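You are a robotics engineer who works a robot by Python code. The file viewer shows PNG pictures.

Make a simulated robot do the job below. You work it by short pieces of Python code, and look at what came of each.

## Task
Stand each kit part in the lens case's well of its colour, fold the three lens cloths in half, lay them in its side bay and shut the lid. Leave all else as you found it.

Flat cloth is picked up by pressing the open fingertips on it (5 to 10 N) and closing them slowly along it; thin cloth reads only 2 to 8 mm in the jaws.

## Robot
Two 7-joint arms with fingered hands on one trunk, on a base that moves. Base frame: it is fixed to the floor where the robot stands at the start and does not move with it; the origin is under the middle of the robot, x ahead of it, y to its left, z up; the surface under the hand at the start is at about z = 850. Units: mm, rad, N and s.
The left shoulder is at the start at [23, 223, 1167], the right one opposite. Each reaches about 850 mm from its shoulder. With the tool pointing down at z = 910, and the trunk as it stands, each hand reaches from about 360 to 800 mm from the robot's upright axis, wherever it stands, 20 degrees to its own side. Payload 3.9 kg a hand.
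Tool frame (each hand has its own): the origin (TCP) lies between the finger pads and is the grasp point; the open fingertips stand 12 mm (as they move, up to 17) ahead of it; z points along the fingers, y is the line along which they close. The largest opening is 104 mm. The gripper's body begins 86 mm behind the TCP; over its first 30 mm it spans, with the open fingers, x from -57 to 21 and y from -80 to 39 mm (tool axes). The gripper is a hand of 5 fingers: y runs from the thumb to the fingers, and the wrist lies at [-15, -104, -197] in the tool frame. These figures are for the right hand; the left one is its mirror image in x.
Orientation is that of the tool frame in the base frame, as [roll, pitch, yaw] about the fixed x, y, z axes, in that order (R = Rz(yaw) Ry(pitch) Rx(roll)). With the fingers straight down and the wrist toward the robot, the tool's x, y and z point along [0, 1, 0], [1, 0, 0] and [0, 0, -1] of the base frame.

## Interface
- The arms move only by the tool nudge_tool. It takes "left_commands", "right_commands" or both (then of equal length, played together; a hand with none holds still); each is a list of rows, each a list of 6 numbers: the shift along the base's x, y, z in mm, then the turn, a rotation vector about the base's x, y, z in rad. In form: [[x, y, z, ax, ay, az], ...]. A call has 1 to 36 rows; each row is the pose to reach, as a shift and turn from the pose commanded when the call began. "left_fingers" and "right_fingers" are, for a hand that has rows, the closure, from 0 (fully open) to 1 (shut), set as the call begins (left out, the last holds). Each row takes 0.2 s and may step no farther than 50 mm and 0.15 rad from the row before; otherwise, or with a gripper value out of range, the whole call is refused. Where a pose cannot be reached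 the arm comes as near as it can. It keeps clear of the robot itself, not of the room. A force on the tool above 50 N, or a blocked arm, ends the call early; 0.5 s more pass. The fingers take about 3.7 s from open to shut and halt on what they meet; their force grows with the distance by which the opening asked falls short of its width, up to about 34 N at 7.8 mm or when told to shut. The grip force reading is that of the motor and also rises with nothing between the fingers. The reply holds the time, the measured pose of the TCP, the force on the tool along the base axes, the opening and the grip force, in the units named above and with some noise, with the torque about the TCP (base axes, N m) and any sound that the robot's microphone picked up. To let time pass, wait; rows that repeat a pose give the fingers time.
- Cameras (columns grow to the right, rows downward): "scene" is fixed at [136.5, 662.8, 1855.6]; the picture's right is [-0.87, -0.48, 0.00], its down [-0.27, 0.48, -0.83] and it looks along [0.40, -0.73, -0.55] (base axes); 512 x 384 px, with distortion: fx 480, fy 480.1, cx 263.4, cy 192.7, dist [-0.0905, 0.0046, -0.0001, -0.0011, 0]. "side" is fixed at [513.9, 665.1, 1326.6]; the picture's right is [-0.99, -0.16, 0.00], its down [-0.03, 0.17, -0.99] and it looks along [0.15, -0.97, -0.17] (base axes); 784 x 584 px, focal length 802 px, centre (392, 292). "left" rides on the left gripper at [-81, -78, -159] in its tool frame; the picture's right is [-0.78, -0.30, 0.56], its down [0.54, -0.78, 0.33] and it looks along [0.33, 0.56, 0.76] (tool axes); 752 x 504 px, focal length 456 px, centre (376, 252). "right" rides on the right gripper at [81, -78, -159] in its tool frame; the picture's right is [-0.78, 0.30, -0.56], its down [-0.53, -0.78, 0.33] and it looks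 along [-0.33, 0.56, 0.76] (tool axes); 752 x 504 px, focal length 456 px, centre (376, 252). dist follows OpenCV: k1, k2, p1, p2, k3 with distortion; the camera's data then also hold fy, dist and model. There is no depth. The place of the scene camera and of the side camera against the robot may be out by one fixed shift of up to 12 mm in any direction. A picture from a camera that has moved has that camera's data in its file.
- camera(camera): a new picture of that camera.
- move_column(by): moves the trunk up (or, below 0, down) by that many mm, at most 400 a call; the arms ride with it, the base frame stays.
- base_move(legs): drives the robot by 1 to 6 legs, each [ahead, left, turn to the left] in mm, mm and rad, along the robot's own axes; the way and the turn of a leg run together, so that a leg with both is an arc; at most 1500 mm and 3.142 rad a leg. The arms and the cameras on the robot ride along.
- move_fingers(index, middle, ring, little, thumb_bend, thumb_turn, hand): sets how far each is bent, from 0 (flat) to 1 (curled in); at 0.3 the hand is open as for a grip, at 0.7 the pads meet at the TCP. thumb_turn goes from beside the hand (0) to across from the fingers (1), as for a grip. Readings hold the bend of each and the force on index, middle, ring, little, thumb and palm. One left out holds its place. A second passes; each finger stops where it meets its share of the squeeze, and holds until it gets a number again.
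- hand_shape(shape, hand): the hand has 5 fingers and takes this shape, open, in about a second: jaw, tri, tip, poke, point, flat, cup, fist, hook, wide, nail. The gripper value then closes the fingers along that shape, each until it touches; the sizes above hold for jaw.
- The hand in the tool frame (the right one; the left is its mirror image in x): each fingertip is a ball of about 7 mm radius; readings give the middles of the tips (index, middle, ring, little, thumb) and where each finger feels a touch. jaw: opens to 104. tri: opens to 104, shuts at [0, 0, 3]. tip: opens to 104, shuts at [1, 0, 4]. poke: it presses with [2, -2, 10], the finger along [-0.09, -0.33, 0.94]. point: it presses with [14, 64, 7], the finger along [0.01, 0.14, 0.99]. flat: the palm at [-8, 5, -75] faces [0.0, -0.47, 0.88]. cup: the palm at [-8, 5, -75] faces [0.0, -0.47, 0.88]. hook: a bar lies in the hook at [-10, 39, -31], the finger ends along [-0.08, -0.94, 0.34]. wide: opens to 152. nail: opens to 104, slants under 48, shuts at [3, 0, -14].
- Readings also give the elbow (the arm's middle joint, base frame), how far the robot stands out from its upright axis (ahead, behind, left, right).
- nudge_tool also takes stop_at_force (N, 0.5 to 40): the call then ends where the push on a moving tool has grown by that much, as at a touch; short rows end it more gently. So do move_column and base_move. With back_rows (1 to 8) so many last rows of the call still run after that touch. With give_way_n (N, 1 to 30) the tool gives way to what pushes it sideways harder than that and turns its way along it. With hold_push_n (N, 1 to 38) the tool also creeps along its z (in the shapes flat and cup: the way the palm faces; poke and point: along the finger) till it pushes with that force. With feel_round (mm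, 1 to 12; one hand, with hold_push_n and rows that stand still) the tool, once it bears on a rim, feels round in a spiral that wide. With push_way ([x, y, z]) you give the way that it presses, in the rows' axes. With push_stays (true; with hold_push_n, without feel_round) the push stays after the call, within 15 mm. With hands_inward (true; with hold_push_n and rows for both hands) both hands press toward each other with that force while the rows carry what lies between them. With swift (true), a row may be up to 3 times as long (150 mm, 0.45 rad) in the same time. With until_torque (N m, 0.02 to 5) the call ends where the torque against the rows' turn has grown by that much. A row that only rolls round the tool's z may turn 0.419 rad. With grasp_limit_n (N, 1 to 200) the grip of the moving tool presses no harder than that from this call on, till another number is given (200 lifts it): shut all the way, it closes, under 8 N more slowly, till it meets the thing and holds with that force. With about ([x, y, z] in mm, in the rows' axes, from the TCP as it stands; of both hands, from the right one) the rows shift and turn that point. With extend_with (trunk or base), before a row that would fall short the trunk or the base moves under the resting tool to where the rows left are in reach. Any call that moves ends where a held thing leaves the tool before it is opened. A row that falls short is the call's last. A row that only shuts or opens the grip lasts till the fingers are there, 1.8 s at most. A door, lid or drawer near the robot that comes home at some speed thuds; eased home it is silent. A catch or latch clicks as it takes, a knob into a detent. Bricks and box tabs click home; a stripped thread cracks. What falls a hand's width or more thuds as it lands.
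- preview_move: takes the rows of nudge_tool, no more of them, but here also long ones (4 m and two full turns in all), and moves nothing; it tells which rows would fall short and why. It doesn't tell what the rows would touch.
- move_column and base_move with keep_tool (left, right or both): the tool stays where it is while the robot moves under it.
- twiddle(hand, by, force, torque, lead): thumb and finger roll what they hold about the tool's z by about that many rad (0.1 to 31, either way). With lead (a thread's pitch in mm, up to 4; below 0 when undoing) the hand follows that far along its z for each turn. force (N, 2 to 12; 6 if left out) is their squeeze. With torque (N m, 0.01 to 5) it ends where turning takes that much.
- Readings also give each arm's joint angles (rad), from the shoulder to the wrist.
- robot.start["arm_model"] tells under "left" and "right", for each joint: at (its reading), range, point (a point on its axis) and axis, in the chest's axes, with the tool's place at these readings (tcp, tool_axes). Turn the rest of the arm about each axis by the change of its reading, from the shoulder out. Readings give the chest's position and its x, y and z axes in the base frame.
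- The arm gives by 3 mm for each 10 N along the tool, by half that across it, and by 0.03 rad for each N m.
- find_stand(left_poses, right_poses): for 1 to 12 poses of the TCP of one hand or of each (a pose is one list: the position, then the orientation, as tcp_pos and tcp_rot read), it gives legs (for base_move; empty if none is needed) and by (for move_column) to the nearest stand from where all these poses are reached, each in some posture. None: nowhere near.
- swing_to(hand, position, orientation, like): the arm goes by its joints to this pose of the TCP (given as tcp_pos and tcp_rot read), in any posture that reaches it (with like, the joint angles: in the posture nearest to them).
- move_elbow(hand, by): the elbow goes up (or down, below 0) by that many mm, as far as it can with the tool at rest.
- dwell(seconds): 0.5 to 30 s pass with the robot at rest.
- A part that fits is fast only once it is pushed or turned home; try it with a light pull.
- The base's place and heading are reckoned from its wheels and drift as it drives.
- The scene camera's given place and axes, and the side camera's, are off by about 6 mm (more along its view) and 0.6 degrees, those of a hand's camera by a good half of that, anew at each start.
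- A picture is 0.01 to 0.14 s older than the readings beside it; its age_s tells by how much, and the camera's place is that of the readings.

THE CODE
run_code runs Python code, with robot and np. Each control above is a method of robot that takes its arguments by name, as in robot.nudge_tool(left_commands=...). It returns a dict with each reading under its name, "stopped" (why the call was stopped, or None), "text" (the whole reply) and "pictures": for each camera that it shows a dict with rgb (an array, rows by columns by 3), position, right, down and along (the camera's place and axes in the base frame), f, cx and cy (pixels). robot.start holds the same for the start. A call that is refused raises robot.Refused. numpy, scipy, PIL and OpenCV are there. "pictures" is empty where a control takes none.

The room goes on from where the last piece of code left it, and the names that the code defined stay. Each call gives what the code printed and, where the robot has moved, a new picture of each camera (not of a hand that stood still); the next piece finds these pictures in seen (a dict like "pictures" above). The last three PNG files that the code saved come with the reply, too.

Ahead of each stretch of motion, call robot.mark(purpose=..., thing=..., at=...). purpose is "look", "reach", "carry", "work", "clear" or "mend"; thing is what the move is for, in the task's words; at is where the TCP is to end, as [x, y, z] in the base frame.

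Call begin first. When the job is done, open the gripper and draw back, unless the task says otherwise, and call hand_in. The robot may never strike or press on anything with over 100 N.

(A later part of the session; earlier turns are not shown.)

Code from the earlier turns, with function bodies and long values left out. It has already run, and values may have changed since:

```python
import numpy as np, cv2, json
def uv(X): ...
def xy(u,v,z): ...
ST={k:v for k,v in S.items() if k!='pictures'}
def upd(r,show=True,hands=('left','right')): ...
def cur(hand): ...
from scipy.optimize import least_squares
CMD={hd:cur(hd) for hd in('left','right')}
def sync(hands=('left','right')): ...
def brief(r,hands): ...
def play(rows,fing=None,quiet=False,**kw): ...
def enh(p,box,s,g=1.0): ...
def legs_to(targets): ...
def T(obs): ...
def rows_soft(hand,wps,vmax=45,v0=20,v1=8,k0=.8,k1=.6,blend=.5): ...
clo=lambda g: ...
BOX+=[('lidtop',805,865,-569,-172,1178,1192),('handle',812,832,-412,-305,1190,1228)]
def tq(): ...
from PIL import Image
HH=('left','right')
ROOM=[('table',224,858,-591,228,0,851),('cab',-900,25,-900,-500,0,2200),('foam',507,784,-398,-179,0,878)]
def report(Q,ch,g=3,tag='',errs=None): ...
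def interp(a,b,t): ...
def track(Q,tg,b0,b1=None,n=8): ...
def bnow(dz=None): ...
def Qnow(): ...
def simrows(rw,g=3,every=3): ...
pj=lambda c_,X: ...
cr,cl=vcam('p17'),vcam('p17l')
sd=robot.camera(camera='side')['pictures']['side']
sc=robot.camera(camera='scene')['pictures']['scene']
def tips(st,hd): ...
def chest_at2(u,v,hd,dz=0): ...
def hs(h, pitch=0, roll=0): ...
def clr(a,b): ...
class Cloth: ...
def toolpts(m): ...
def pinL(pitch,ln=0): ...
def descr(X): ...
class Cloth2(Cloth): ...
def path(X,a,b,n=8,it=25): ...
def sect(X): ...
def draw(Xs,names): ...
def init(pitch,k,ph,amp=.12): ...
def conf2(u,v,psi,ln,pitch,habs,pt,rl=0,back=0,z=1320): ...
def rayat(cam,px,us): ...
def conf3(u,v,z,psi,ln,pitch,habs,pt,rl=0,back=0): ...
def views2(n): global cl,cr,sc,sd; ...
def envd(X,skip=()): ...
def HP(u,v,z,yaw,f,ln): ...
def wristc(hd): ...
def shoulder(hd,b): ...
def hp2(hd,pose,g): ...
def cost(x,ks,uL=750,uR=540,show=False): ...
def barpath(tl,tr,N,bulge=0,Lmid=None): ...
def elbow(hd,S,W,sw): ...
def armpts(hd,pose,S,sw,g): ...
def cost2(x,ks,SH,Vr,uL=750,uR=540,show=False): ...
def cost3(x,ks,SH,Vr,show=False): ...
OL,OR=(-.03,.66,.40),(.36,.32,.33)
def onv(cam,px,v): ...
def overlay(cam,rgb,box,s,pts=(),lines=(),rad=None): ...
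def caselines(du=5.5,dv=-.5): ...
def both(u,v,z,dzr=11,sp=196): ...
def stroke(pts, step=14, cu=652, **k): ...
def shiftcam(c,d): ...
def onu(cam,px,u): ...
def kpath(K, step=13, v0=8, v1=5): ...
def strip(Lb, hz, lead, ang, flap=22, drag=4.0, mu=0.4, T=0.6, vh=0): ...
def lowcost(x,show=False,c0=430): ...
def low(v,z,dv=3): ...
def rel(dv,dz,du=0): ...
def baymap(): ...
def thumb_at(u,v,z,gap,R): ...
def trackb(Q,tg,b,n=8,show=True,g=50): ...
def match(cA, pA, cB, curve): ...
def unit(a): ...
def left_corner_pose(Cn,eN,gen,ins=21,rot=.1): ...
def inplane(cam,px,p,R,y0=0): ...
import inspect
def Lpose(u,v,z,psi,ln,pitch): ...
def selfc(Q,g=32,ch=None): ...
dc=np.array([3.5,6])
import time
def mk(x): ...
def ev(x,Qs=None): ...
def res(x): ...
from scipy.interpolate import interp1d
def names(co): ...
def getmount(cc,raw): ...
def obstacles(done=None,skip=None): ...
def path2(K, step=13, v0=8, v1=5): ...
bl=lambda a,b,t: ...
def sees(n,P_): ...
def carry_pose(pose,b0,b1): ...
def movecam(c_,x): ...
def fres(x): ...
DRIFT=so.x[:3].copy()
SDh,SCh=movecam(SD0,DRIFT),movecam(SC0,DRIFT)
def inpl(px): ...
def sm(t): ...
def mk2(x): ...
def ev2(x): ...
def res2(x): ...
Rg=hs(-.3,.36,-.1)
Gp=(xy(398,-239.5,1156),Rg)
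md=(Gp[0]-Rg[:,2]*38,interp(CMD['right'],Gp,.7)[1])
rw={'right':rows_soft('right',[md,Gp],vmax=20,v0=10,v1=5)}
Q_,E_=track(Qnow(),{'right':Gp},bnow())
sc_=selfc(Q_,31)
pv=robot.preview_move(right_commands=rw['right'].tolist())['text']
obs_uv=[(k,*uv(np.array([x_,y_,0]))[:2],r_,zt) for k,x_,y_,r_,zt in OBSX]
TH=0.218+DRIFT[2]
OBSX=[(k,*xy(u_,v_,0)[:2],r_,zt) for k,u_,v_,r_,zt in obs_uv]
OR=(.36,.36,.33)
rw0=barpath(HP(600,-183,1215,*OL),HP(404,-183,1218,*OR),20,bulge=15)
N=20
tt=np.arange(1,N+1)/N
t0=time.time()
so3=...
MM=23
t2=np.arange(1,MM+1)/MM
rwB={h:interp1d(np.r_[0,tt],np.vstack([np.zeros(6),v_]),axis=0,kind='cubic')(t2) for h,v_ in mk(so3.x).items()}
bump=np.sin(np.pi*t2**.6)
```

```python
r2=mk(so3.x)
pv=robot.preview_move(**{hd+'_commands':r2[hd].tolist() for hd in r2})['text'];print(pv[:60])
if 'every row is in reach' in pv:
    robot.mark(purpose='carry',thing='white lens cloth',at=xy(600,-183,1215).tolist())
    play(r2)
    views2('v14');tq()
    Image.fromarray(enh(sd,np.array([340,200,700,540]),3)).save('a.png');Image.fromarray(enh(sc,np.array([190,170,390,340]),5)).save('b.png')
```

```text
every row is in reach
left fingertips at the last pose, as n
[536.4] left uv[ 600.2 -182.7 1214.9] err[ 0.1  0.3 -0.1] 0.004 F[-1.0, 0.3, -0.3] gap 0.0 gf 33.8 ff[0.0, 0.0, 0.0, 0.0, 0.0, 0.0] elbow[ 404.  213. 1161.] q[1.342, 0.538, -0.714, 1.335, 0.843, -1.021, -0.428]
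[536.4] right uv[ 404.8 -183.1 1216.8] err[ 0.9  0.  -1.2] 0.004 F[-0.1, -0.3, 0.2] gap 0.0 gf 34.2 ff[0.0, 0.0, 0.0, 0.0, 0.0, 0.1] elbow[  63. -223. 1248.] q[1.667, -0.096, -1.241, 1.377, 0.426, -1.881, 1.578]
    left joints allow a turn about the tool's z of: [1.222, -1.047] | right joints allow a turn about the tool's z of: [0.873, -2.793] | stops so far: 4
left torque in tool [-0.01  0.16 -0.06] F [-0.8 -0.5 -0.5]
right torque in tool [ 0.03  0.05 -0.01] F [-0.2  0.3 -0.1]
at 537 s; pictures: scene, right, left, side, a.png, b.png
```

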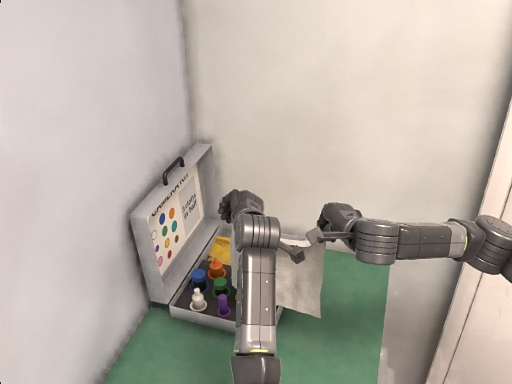

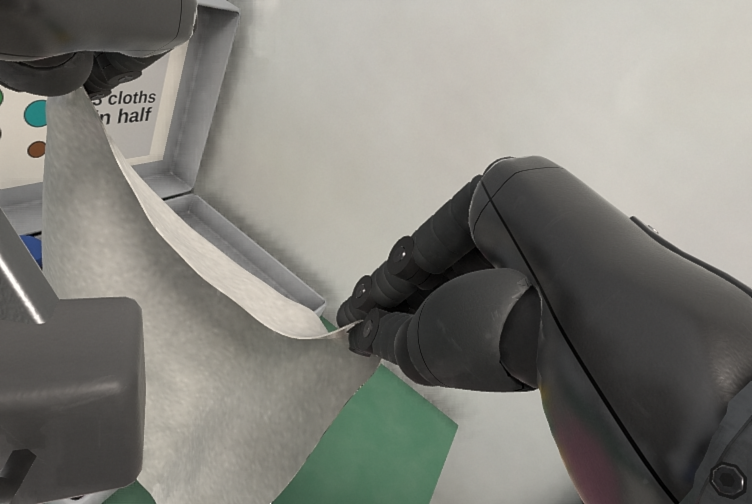

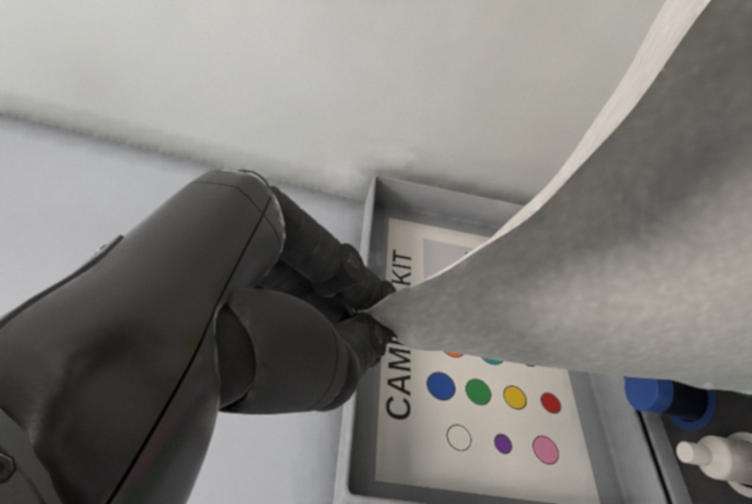

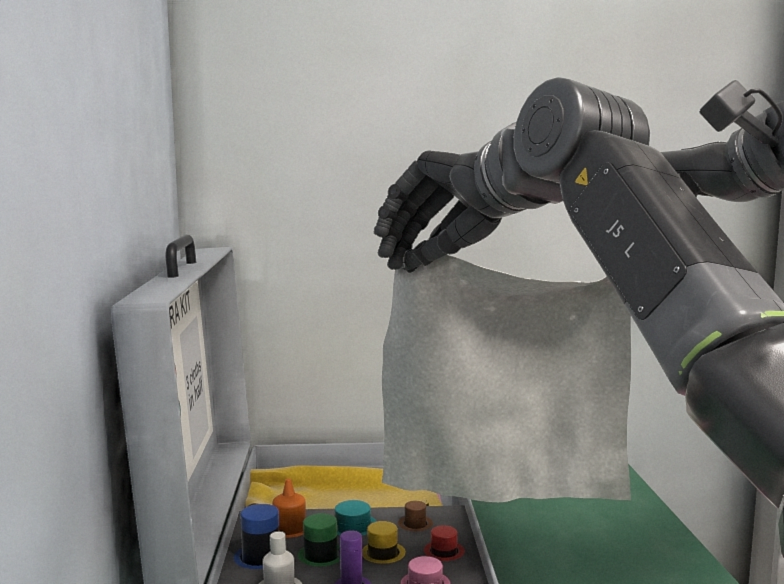

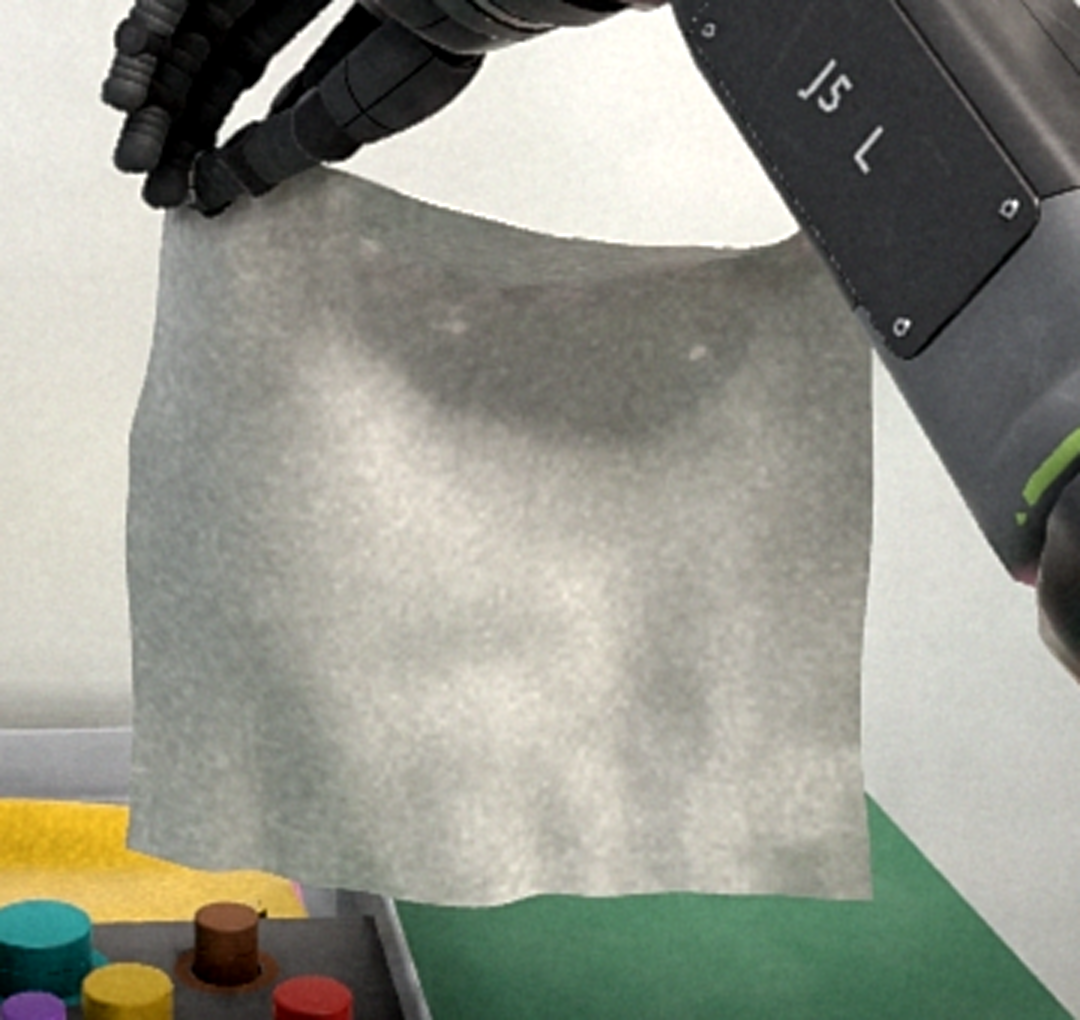

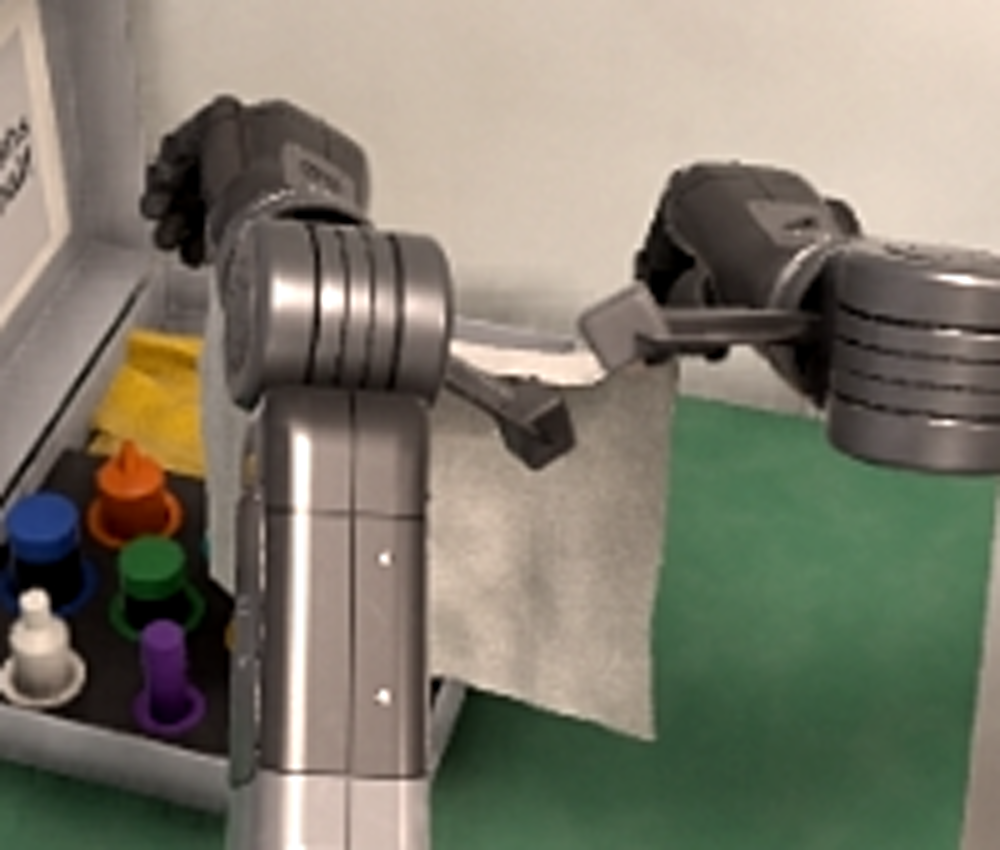

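```python
print('far',T([(SDh,382.7,482.5),(SCh,232.3,285.5)]),'near',T([(SDh,630.7,499.5),(SCh,320.5,318)]))
sb=[(382.7,482.5),(410,490),(440,494),(470,499),(500,502),(530,498),(570,497),(600,498),(630.7,499.5)]
for px in [(500,502),(530,498),(570,497),(600,498)]: print(match(SDh,px,SCh,[(277,305.5),(290,309),(305,314),(320.5,318)]))
lg=legs_to([(55,-120,-.76)]);print(lg)
robot.mark(purpose='carry',thing='white lens cloth',at=xy(722,-430,1215).tolist())
r_=upd(robot.base_move(legs=lg),False);sync();brief(r_,HH);print(r_['stopped'],bnow())
views2('v15')
Image.fromarray(np.hstack([overlay(SDh,sd['rgb'],np.array([230,150,350,270]),5,pts=list(tips(ST,'left'))),overlay(SDh,sd['rgb'],np.array([420,150,540,270]),5,pts=list(tips(ST,'right')))])).save('a.png')
Image.fromarray(overlay(SCh,sc['rgb'],np.array([190,120,330,280]),6,pts=list(tips(ST,'left'))+list(tips(ST,'right')))).save('c.png')
```

```text
far (array([ 622.8, -204.1,  996. ]), [0.6, 0.6]) near (array([ 387.1, -168.4,  987.5]), [0.6, 0.6])
(array([ 508. , -197.2,  975.7]), np.float64(3.8))
(array([ 483.5, -175.2,  989.3]), np.float64(0.0))
(array([ 446.5, -168.9,  992.1]), np.float64(0.0))
(array([ 418.4, -166. ,  991.5]), np.float64(0.0))
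[[261.4855417336302, -96.28774228641852, -0.030576400849112062]]
[539.5] left uv[ 710.2 -443.3 1215.4] err[0. 0. 0.] 0.000 F[-0.7, 0.0, -0.7] gap 0.0 gf 33.8 ff[0.0, 0.0, 0.0, 0.0, 0.1, 0.0] elbow[ 526.  -41. 1161.] q[1.342, 0.539, -0.714, 1.337, 0.843, -1.023, -0.426]
[539.5] right uv[ 515.1 -438.1 1216.9] err[0. 0. 0.] 0.000 F[-0.2, -0.1, 0.1] gap 0.0 gf 34.3 ff[0.1, 0.0, 0.0, 0.1, 0.0, 0.0] elbow[ 172. -468. 1248.] q[1.667, -0.096, -1.241, 1.379, 0.426, -1.883, 1.578]
    stops so far: 4
None (np.float64(47.133618915872596), np.float64(-107.9750062185379), np.float64(-0.7644235991508879), 48.40000000000009)
at 541 s; pictures: scene, right, left, side, a.png, c.png
```

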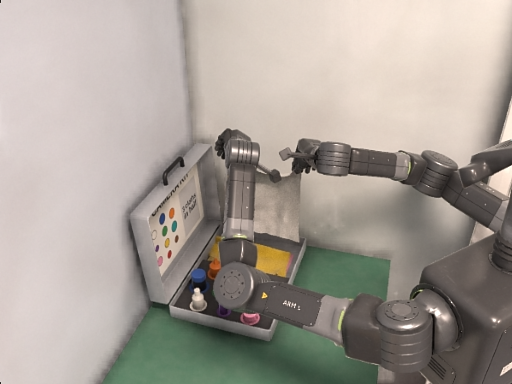

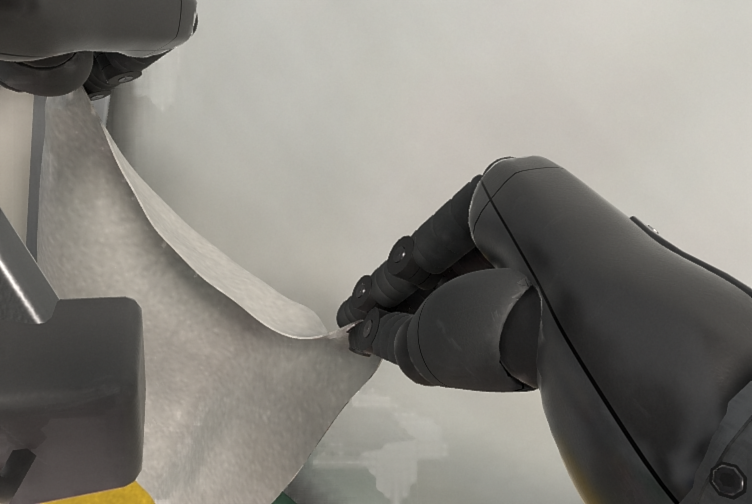

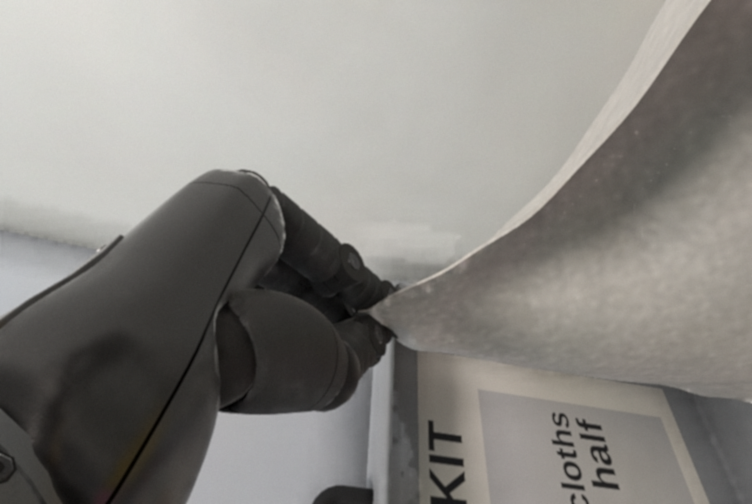

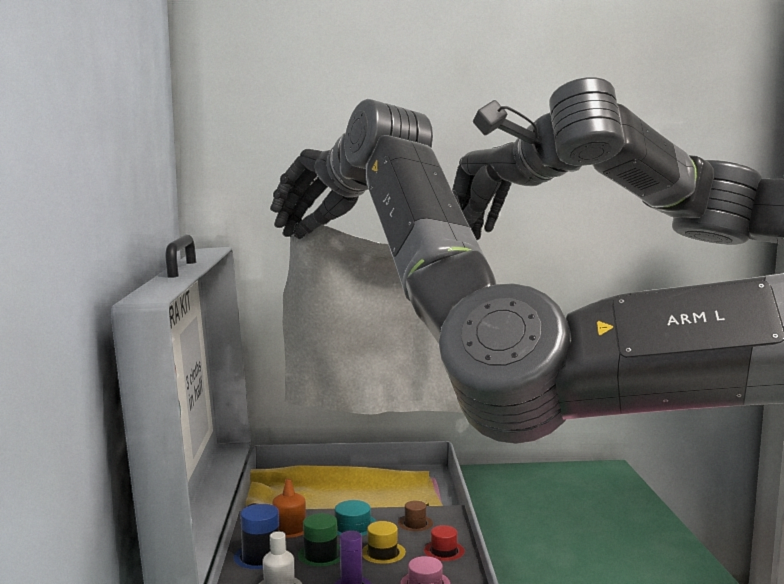

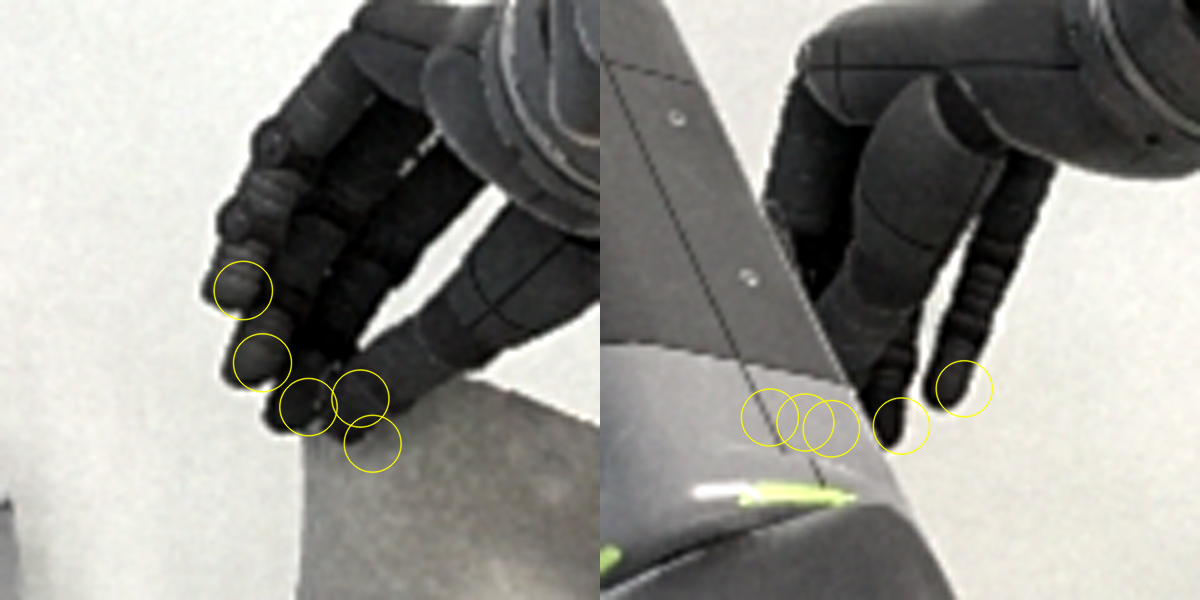

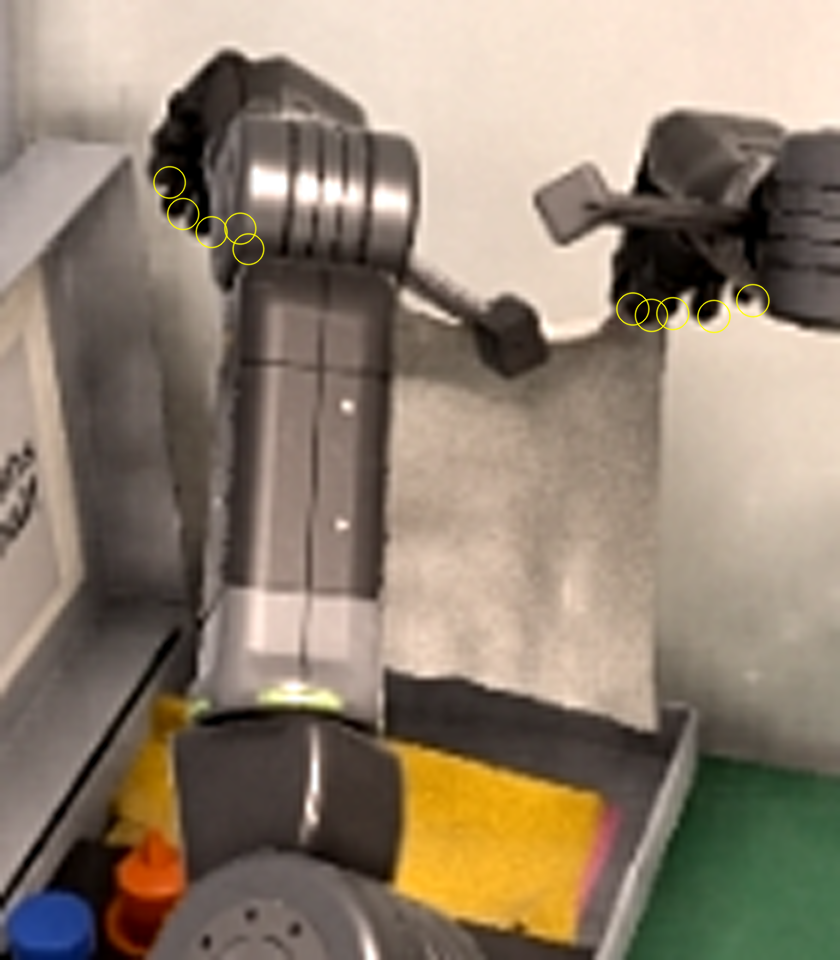

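```python
tl_,tr_=tips(ST,'left'),tips(ST,'right')
ob=[(SDh,tl_[3],(230+228/5,150+287/5)),(SDh,tl_[2],(230+247/5,150+362/5)),(SDh,tl_[1],(230+292/5,150+408/5)),(SDh,tr_[3],(420+(947-600)/5,150+386/5)),(SDh,tr_[2],(420+(888-600)/5,150+424/5)),
    (SCh,tr_[3],(190+744/6,120+293/6)),(SCh,tr_[2],(190+706/6,120+308/6))]
sx=least_squares(lambda x:np.concatenate([pj(movecam(c_,[x[0],x[1],0]),X_)[0]-(np.array(q)-.4) for c_,X_,q in ob]),[0,0]);print(sx.x,sx.fun.round(1))
SDb,SCb=movecam(SDh,[*sx.x,0]),movecam(SCh,[*sx.x,0])
cn=T([(SDb,450,441.5),(SCb,305.8,238)])[0];print(cn)
BOX0,ROOM0=list(BOX),list(ROOM)
def setoff(du,dv):
    global BOX,ROOM
    f=lambda L_:[(k,u0+du,u1+du,v0+dv,v1+dv,z0,z1) for k,u0,u1,v0,v1,z0,z1 in L_];BOX,ROOM=f(BOX0),f(ROOM0)
OFF=(cn[0]-501.3-.8,cn[1]+565.9);setoff(*OFF);print(OFF)
OLw=(-.03,.66,.40);ORw=(.36,.36,.33)
KY=[((735,-422,1170,OLw),(535,-428,1178,ORw)),((750,-403,1126,OLw),(547.5,-422,1136,ORw))]
rw=path2(KY,step=16);print(len(rw['left']));simrows(rw,3,3)
```

```text
[-3.707  3.151] [ 0.1  0.4  0.1 -0.1  0.3 -0.5 -0.   0.2 -0.8  0.1  0.2  0.4  0.1  0.5]
[ 506.6 -562.6  897.4]
(np.float64(4.5000000000000115), np.float64(3.2999999999999545))
8
row2 self 19 (35,36)
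      l [ 1.29  0.57 -0.71  1.35  0.83 -0.98 -0.43] sw0.85 el [ 529.  -29. 1146.] hand 61lidtop#8 arm 174lidtop#0 err 0
      r [ 1.63 -0.11 -1.27  1.36  0.41 -1.85  1.59] sw1.36 el [ 179. -464. 1237.] hand 126rwall#14 arm 51cab#5 err 0
row5 self 24 (35,36)
      l [ 1.2   0.62 -0.7   1.36  0.84 -0.9  -0.45] sw0.87 el [ 528.   -8. 1126.] hand 35lidtop#12 arm 151lidtop#0 err 0
      r [ 1.58 -0.14 -1.32  1.33  0.37 -1.79  1.63] sw1.36 el [ 184. -457. 1218.] hand 132rwall#14 arm 58cab#5 err 0
row8 self 27 (35,36)
      l [ 1.14  0.66 -0.69  1.37  0.86 -0.84 -0.47] sw0.89 el [ 526.    7. 1113.] hand 29lidtop#12 arm 140lidtop#0 err 0
      r [ 1.54 -0.15 -1.35  1.31  0.34 -1.76  1.66] sw1.36 el [ 187. -452. 1205.] hand 136rwall#14 arm 62cab#5 err 0
every row is in reach
left fingertips at the last pose, as now bent (base frame): [[814.0, -257.0, 1120.0], [827.0, -248.0, 1130.0], [835.0, -238.0, 1142.0], [838.0, -233.0, 1160.0], [816.0, -255.0, 1131.0]]
right fingertips at the last pose, as now bent (base frame): [[628.0, -308.0, 1134.0], [614.0, -318.0, 1130.0], [597.0, -324.0, 1129.0], [582.0, -331.0, 1138.0], [619.0, -309.0, 1132.0]]
at 542 s; pictures: scene, side
```

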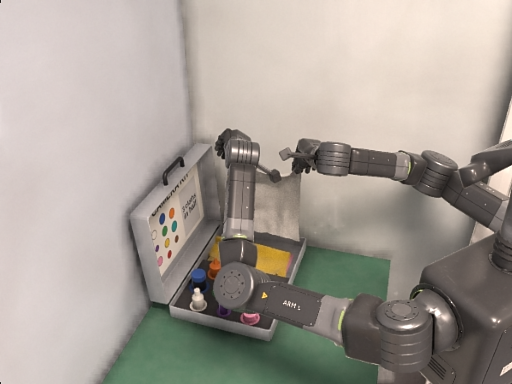

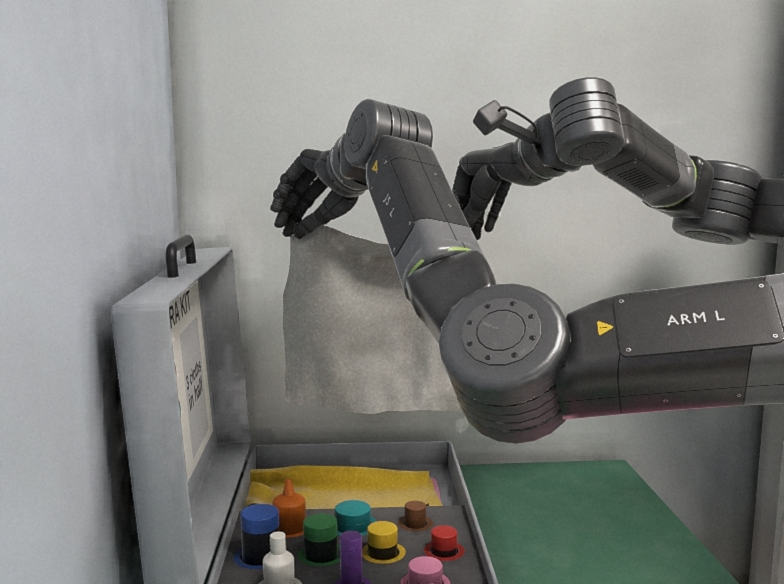

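```python
robot.mark(purpose='carry',thing='white lens cloth',at=xy(750,-403,1126).tolist())
play(rw)
views2('v16');views2('v16');tq()
Image.fromarray(enh(sd,np.array([230,290,480,530]),4.2)).save('a.png');Image.fromarray(enh(sc,np.array([200,215,310,290]),10)).save('b.png')
```

```text
[544.7] left uv[ 749.8 -403.3 1125.6] err[-0.1 -0.3 -0.4] 0.003 F[-1.2, 0.0, 0.0] gap 0.0 gf 34.5 ff[0.0, 0.0, 0.1, 0.0, 0.0, 0.1] elbow[ 523.    6. 1114.] q[1.14, 0.654, -0.689, 1.372, 0.855, -0.848, -0.476]
[544.7] right uv[ 546.6 -423.2 1135.5] err[-0.6 -1.4 -0.5] 0.001 F[0.4, -0.1, 0.3] gap 0.0 gf 34.2 ff[0.1, 0.0, 0.0, 0.1, 0.0, 0.0] elbow[ 179. -457. 1251.] q[1.693, -0.133, -1.541, 1.311, 0.569, -1.693, 1.813]
    left joints allow a turn about the tool's z of: [1.396, -1.222] | right joints allow a turn about the tool's z of: [0.698, -2.793] | stops so far: 4
left torque in tool [ 0.05  0.15 -0.04] F [-0.9 -0.2 -0.8]
right torque in tool [0.05 0.03 0.  ] F [ 0.3  0.4 -0.1]
at 545 s; pictures: scene, right, left, side, a.png, b.png
```

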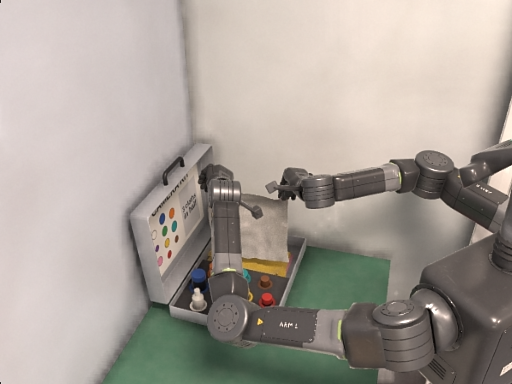

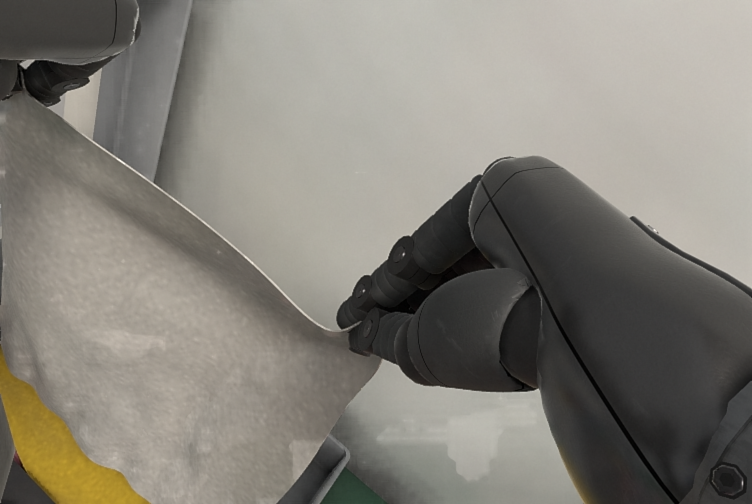

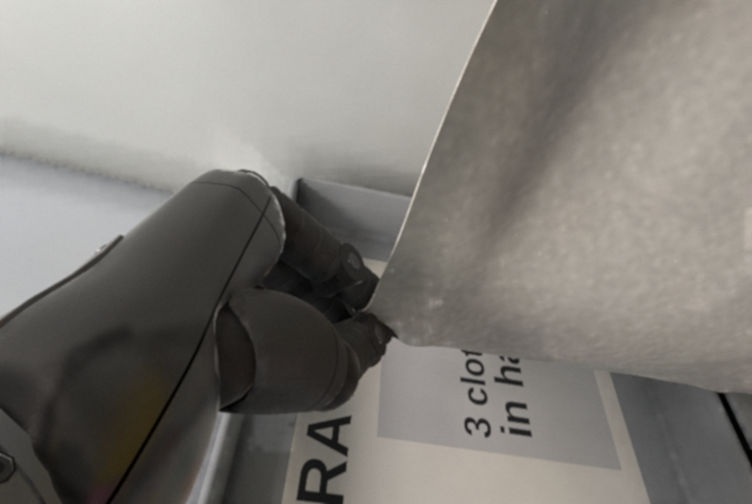

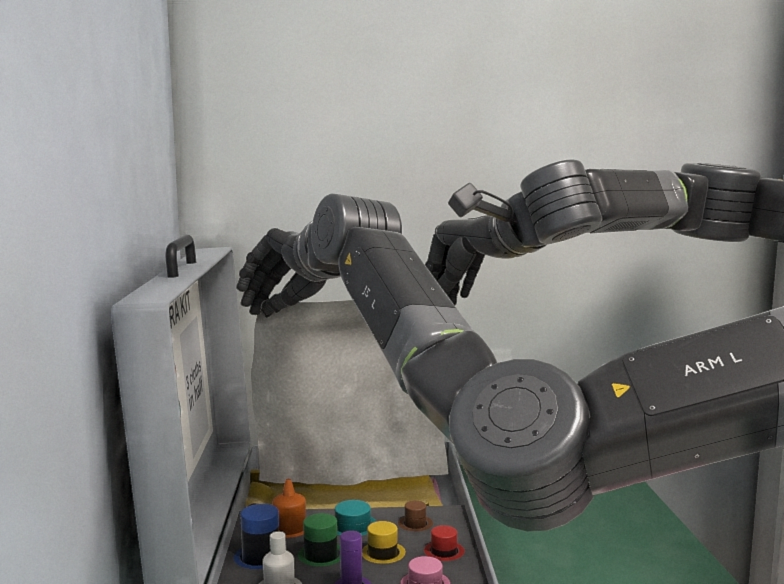

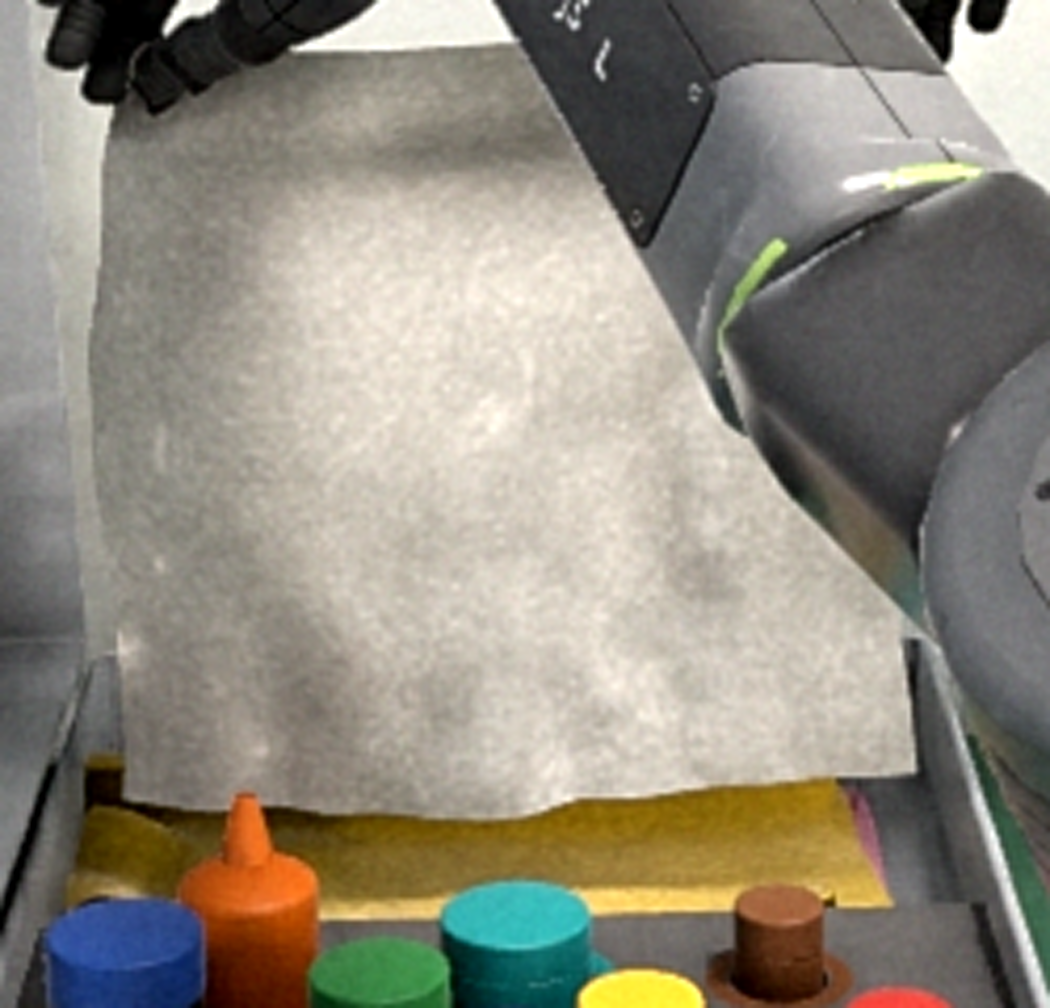

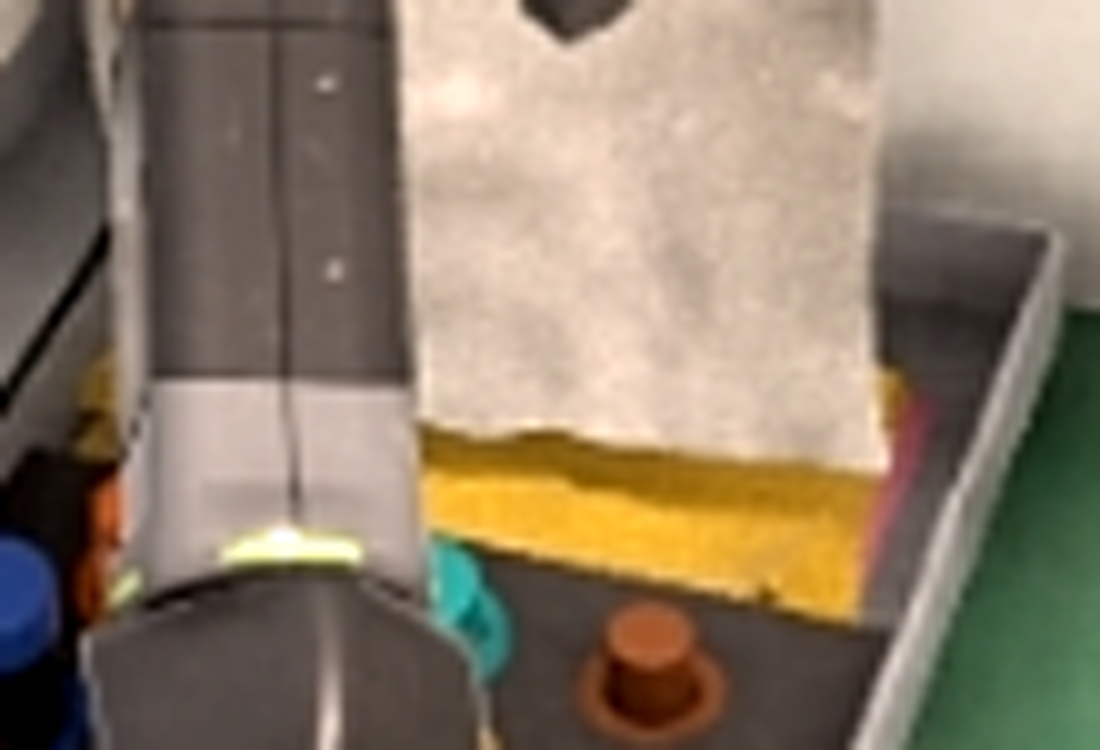

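```python
sb=[(230+x/4.2-.4,290+y/4.2-.4) for x,y in [(126,798),(180,807),(300,811),(380,817),(470,820),(530,816),(580,800),(660,793),(760,783),(840,778),(917,773)]]
scb=[(200+x/10-.45,215+y/10-.45) for x,y in [(420,425),(480,437),(545,430),(620,445),(700,455),(770,463),(830,472),(892,470)]]
for px in sb[4:]: print(np.round(px),match(SDb,px,SCb,scb))
for px in [(2,350),(15,378),(35,390),(60,420),(90,460),(120,472),(148,500)]: print('r',px,match(cr,np.array(px)+dc*.7,SDb,sb))
for px in [(310,466),(370,467),(425,471),(258,483)]: print('yellow crest',[uv(onv(SDb,px,v_)).round().tolist() for v_ in(-495,-510)])
```

```text
[342. 485.] (array([ 662.7, -414.7,  900.3]), np.float64(0.0))
[356. 484.] (array([ 644.6, -421.9,  897.8]), np.float64(0.0))
[368. 480.] (array([ 629.4, -419.8,  903.5]), np.float64(0.0))
[387. 478.] (array([ 605.3, -417.4,  906.1]), np.float64(0.0))
[411. 476.] (array([ 575. , -418.5,  907.9]), np.float64(0.0))
[430. 475.] (array([ 550.4, -421. ,  907.7]), np.float64(0.0))
[448. 474.] (array([ 526.2, -426.4,  906.3]), np.float64(0.8))
r (2, 350) (array([ 756.4, -422.4,  904.9]), np.float64(0.0))
r (15, 378) (array([ 730.1, -415.3,  905.6]), np.float64(0.1))
r (35, 390) (array([ 715.6, -420. ,  902.3]), np.float64(0.1))
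r (60, 420) (array([ 686.2, -418.6,  899.9]), np.float64(0.1))
r (90, 460) (array([ 648.4, -413.7,  901.2]), np.float64(0.1))
r (120, 472) (array([ 627.5, -420.2,  903.5]), np.float64(0.1))
r (148, 500) (array([ 599.3, -419.1,  905.7]), np.float64(0.0))
yellow crest [[706.0, -495.0, 893.0], [707.0, -510.0, 887.0]]
yellow crest [[624.0, -495.0, 889.0], [624.0, -510.0, 883.0]]
yellow crest [[549.0, -495.0, 881.0], [548.0, -510.0, 875.0]]
yellow crest [[777.0, -495.0, 871.0], [779.0, -510.0, 864.0]]
at 545 s; pictures: none, as the robot has not moved
```

```python
KY=[((752,-403,1104,OLw),(549.5,-423,1112,ORw)),
    ((752,-405,1096,OLw),(549.5,-424,1104,ORw)),
    ((752,-430,1076,OLw),(549.5,-445,1084,ORw)),
    ((752,-492,1030,OLw),(549,-500,1038,ORw)),
    ((752,-531,993,OLw),(549,-535,1001,ORw)),
    ((752,-532,976,OLw),(549,-536,983,ORw))]
rw=path2(KY,step=lambda s_:np.where(s_<34,8,14),v0=6);print(len(rw['left']))
Q_,E_=track(Qnow(),{'left':HP(*KY[-1][0][:3],*OLw),'right':HP(*KY[-1][1][:3],*ORw)},bnow());report(Q_,None,3,'end',E_)
pv=robot.preview_move(**{hd+'_commands':rw[hd].tolist() for hd in rw})['text'];print(pv[:200])
if 'every row is in reach' in pv:
    robot.mark(purpose='work',thing='white lens cloth',at=xy(752,-532,976).tolist())
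    play(rw)
    views2('v17');baymap()
    Image.fromarray(enh(sd,np.array([220,370,480,540]),4)).save('a.png');Image.fromarray(enh(sc,np.array([200,195,320,300]),8)).save('b.png')
```

```text
18
end self 14 (38,36)
      l [ 1.17  0.22 -0.81  0.63  0.89 -0.39 -0.75] sw0.83 el [ 474. -124. 1098.] hand 23lidright#8 arm 126purple#1 err 0
      r [ 1.45  0.01 -1.72  1.16  0.38 -1.33  1.89] sw1.63 el [ 154. -492. 1170.] hand 21rwall#14 arm 23cab#5 err 0
every row is in reach
left fingertips at the last pose, as now bent (base frame): [[841.0, -383.0, 970.0], [854.0, -374.0, 980.0], [862.0, -364.0, 992.0], [866.0, -360.0, 1010.0], [843.0, -381.0, 981.
[549.0] left uv[ 752.4 -532.8  975.4] err[ 0.5 -0.7 -0.6] 0.003 F[-0.7, 0.2, -0.4] gap 0.0 gf 33.7 ff[0.1, 0.1, 0.0, 0.0, 0.0, 0.0] elbow[ 471. -121. 1094.] q[1.159, 0.234, -0.796, 0.67, 0.845, -0.401, -0.716]
[549.0] right uv[ 548.2 -536.8  982.1] err[-0.7 -1.  -0.9] 0.001 F[0.2, -0.5, 0.4] gap 0.0 gf 33.8 ff[0.1, 0.1, 0.1, 0.0, 0.0, 0.1] elbow[ 147. -495. 1160.] q[1.424, 0.021, -1.667, 1.182, 0.337, -1.363, 1.866]
    left joints allow a turn about the tool's z of: [0.349, 0.0] | right joints allow a turn about the tool's z of: [0.873, -1.571] | stops so far: 4
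at 549 s; pictures: scene, right, left, side, m1.png, a.png, b.png
```

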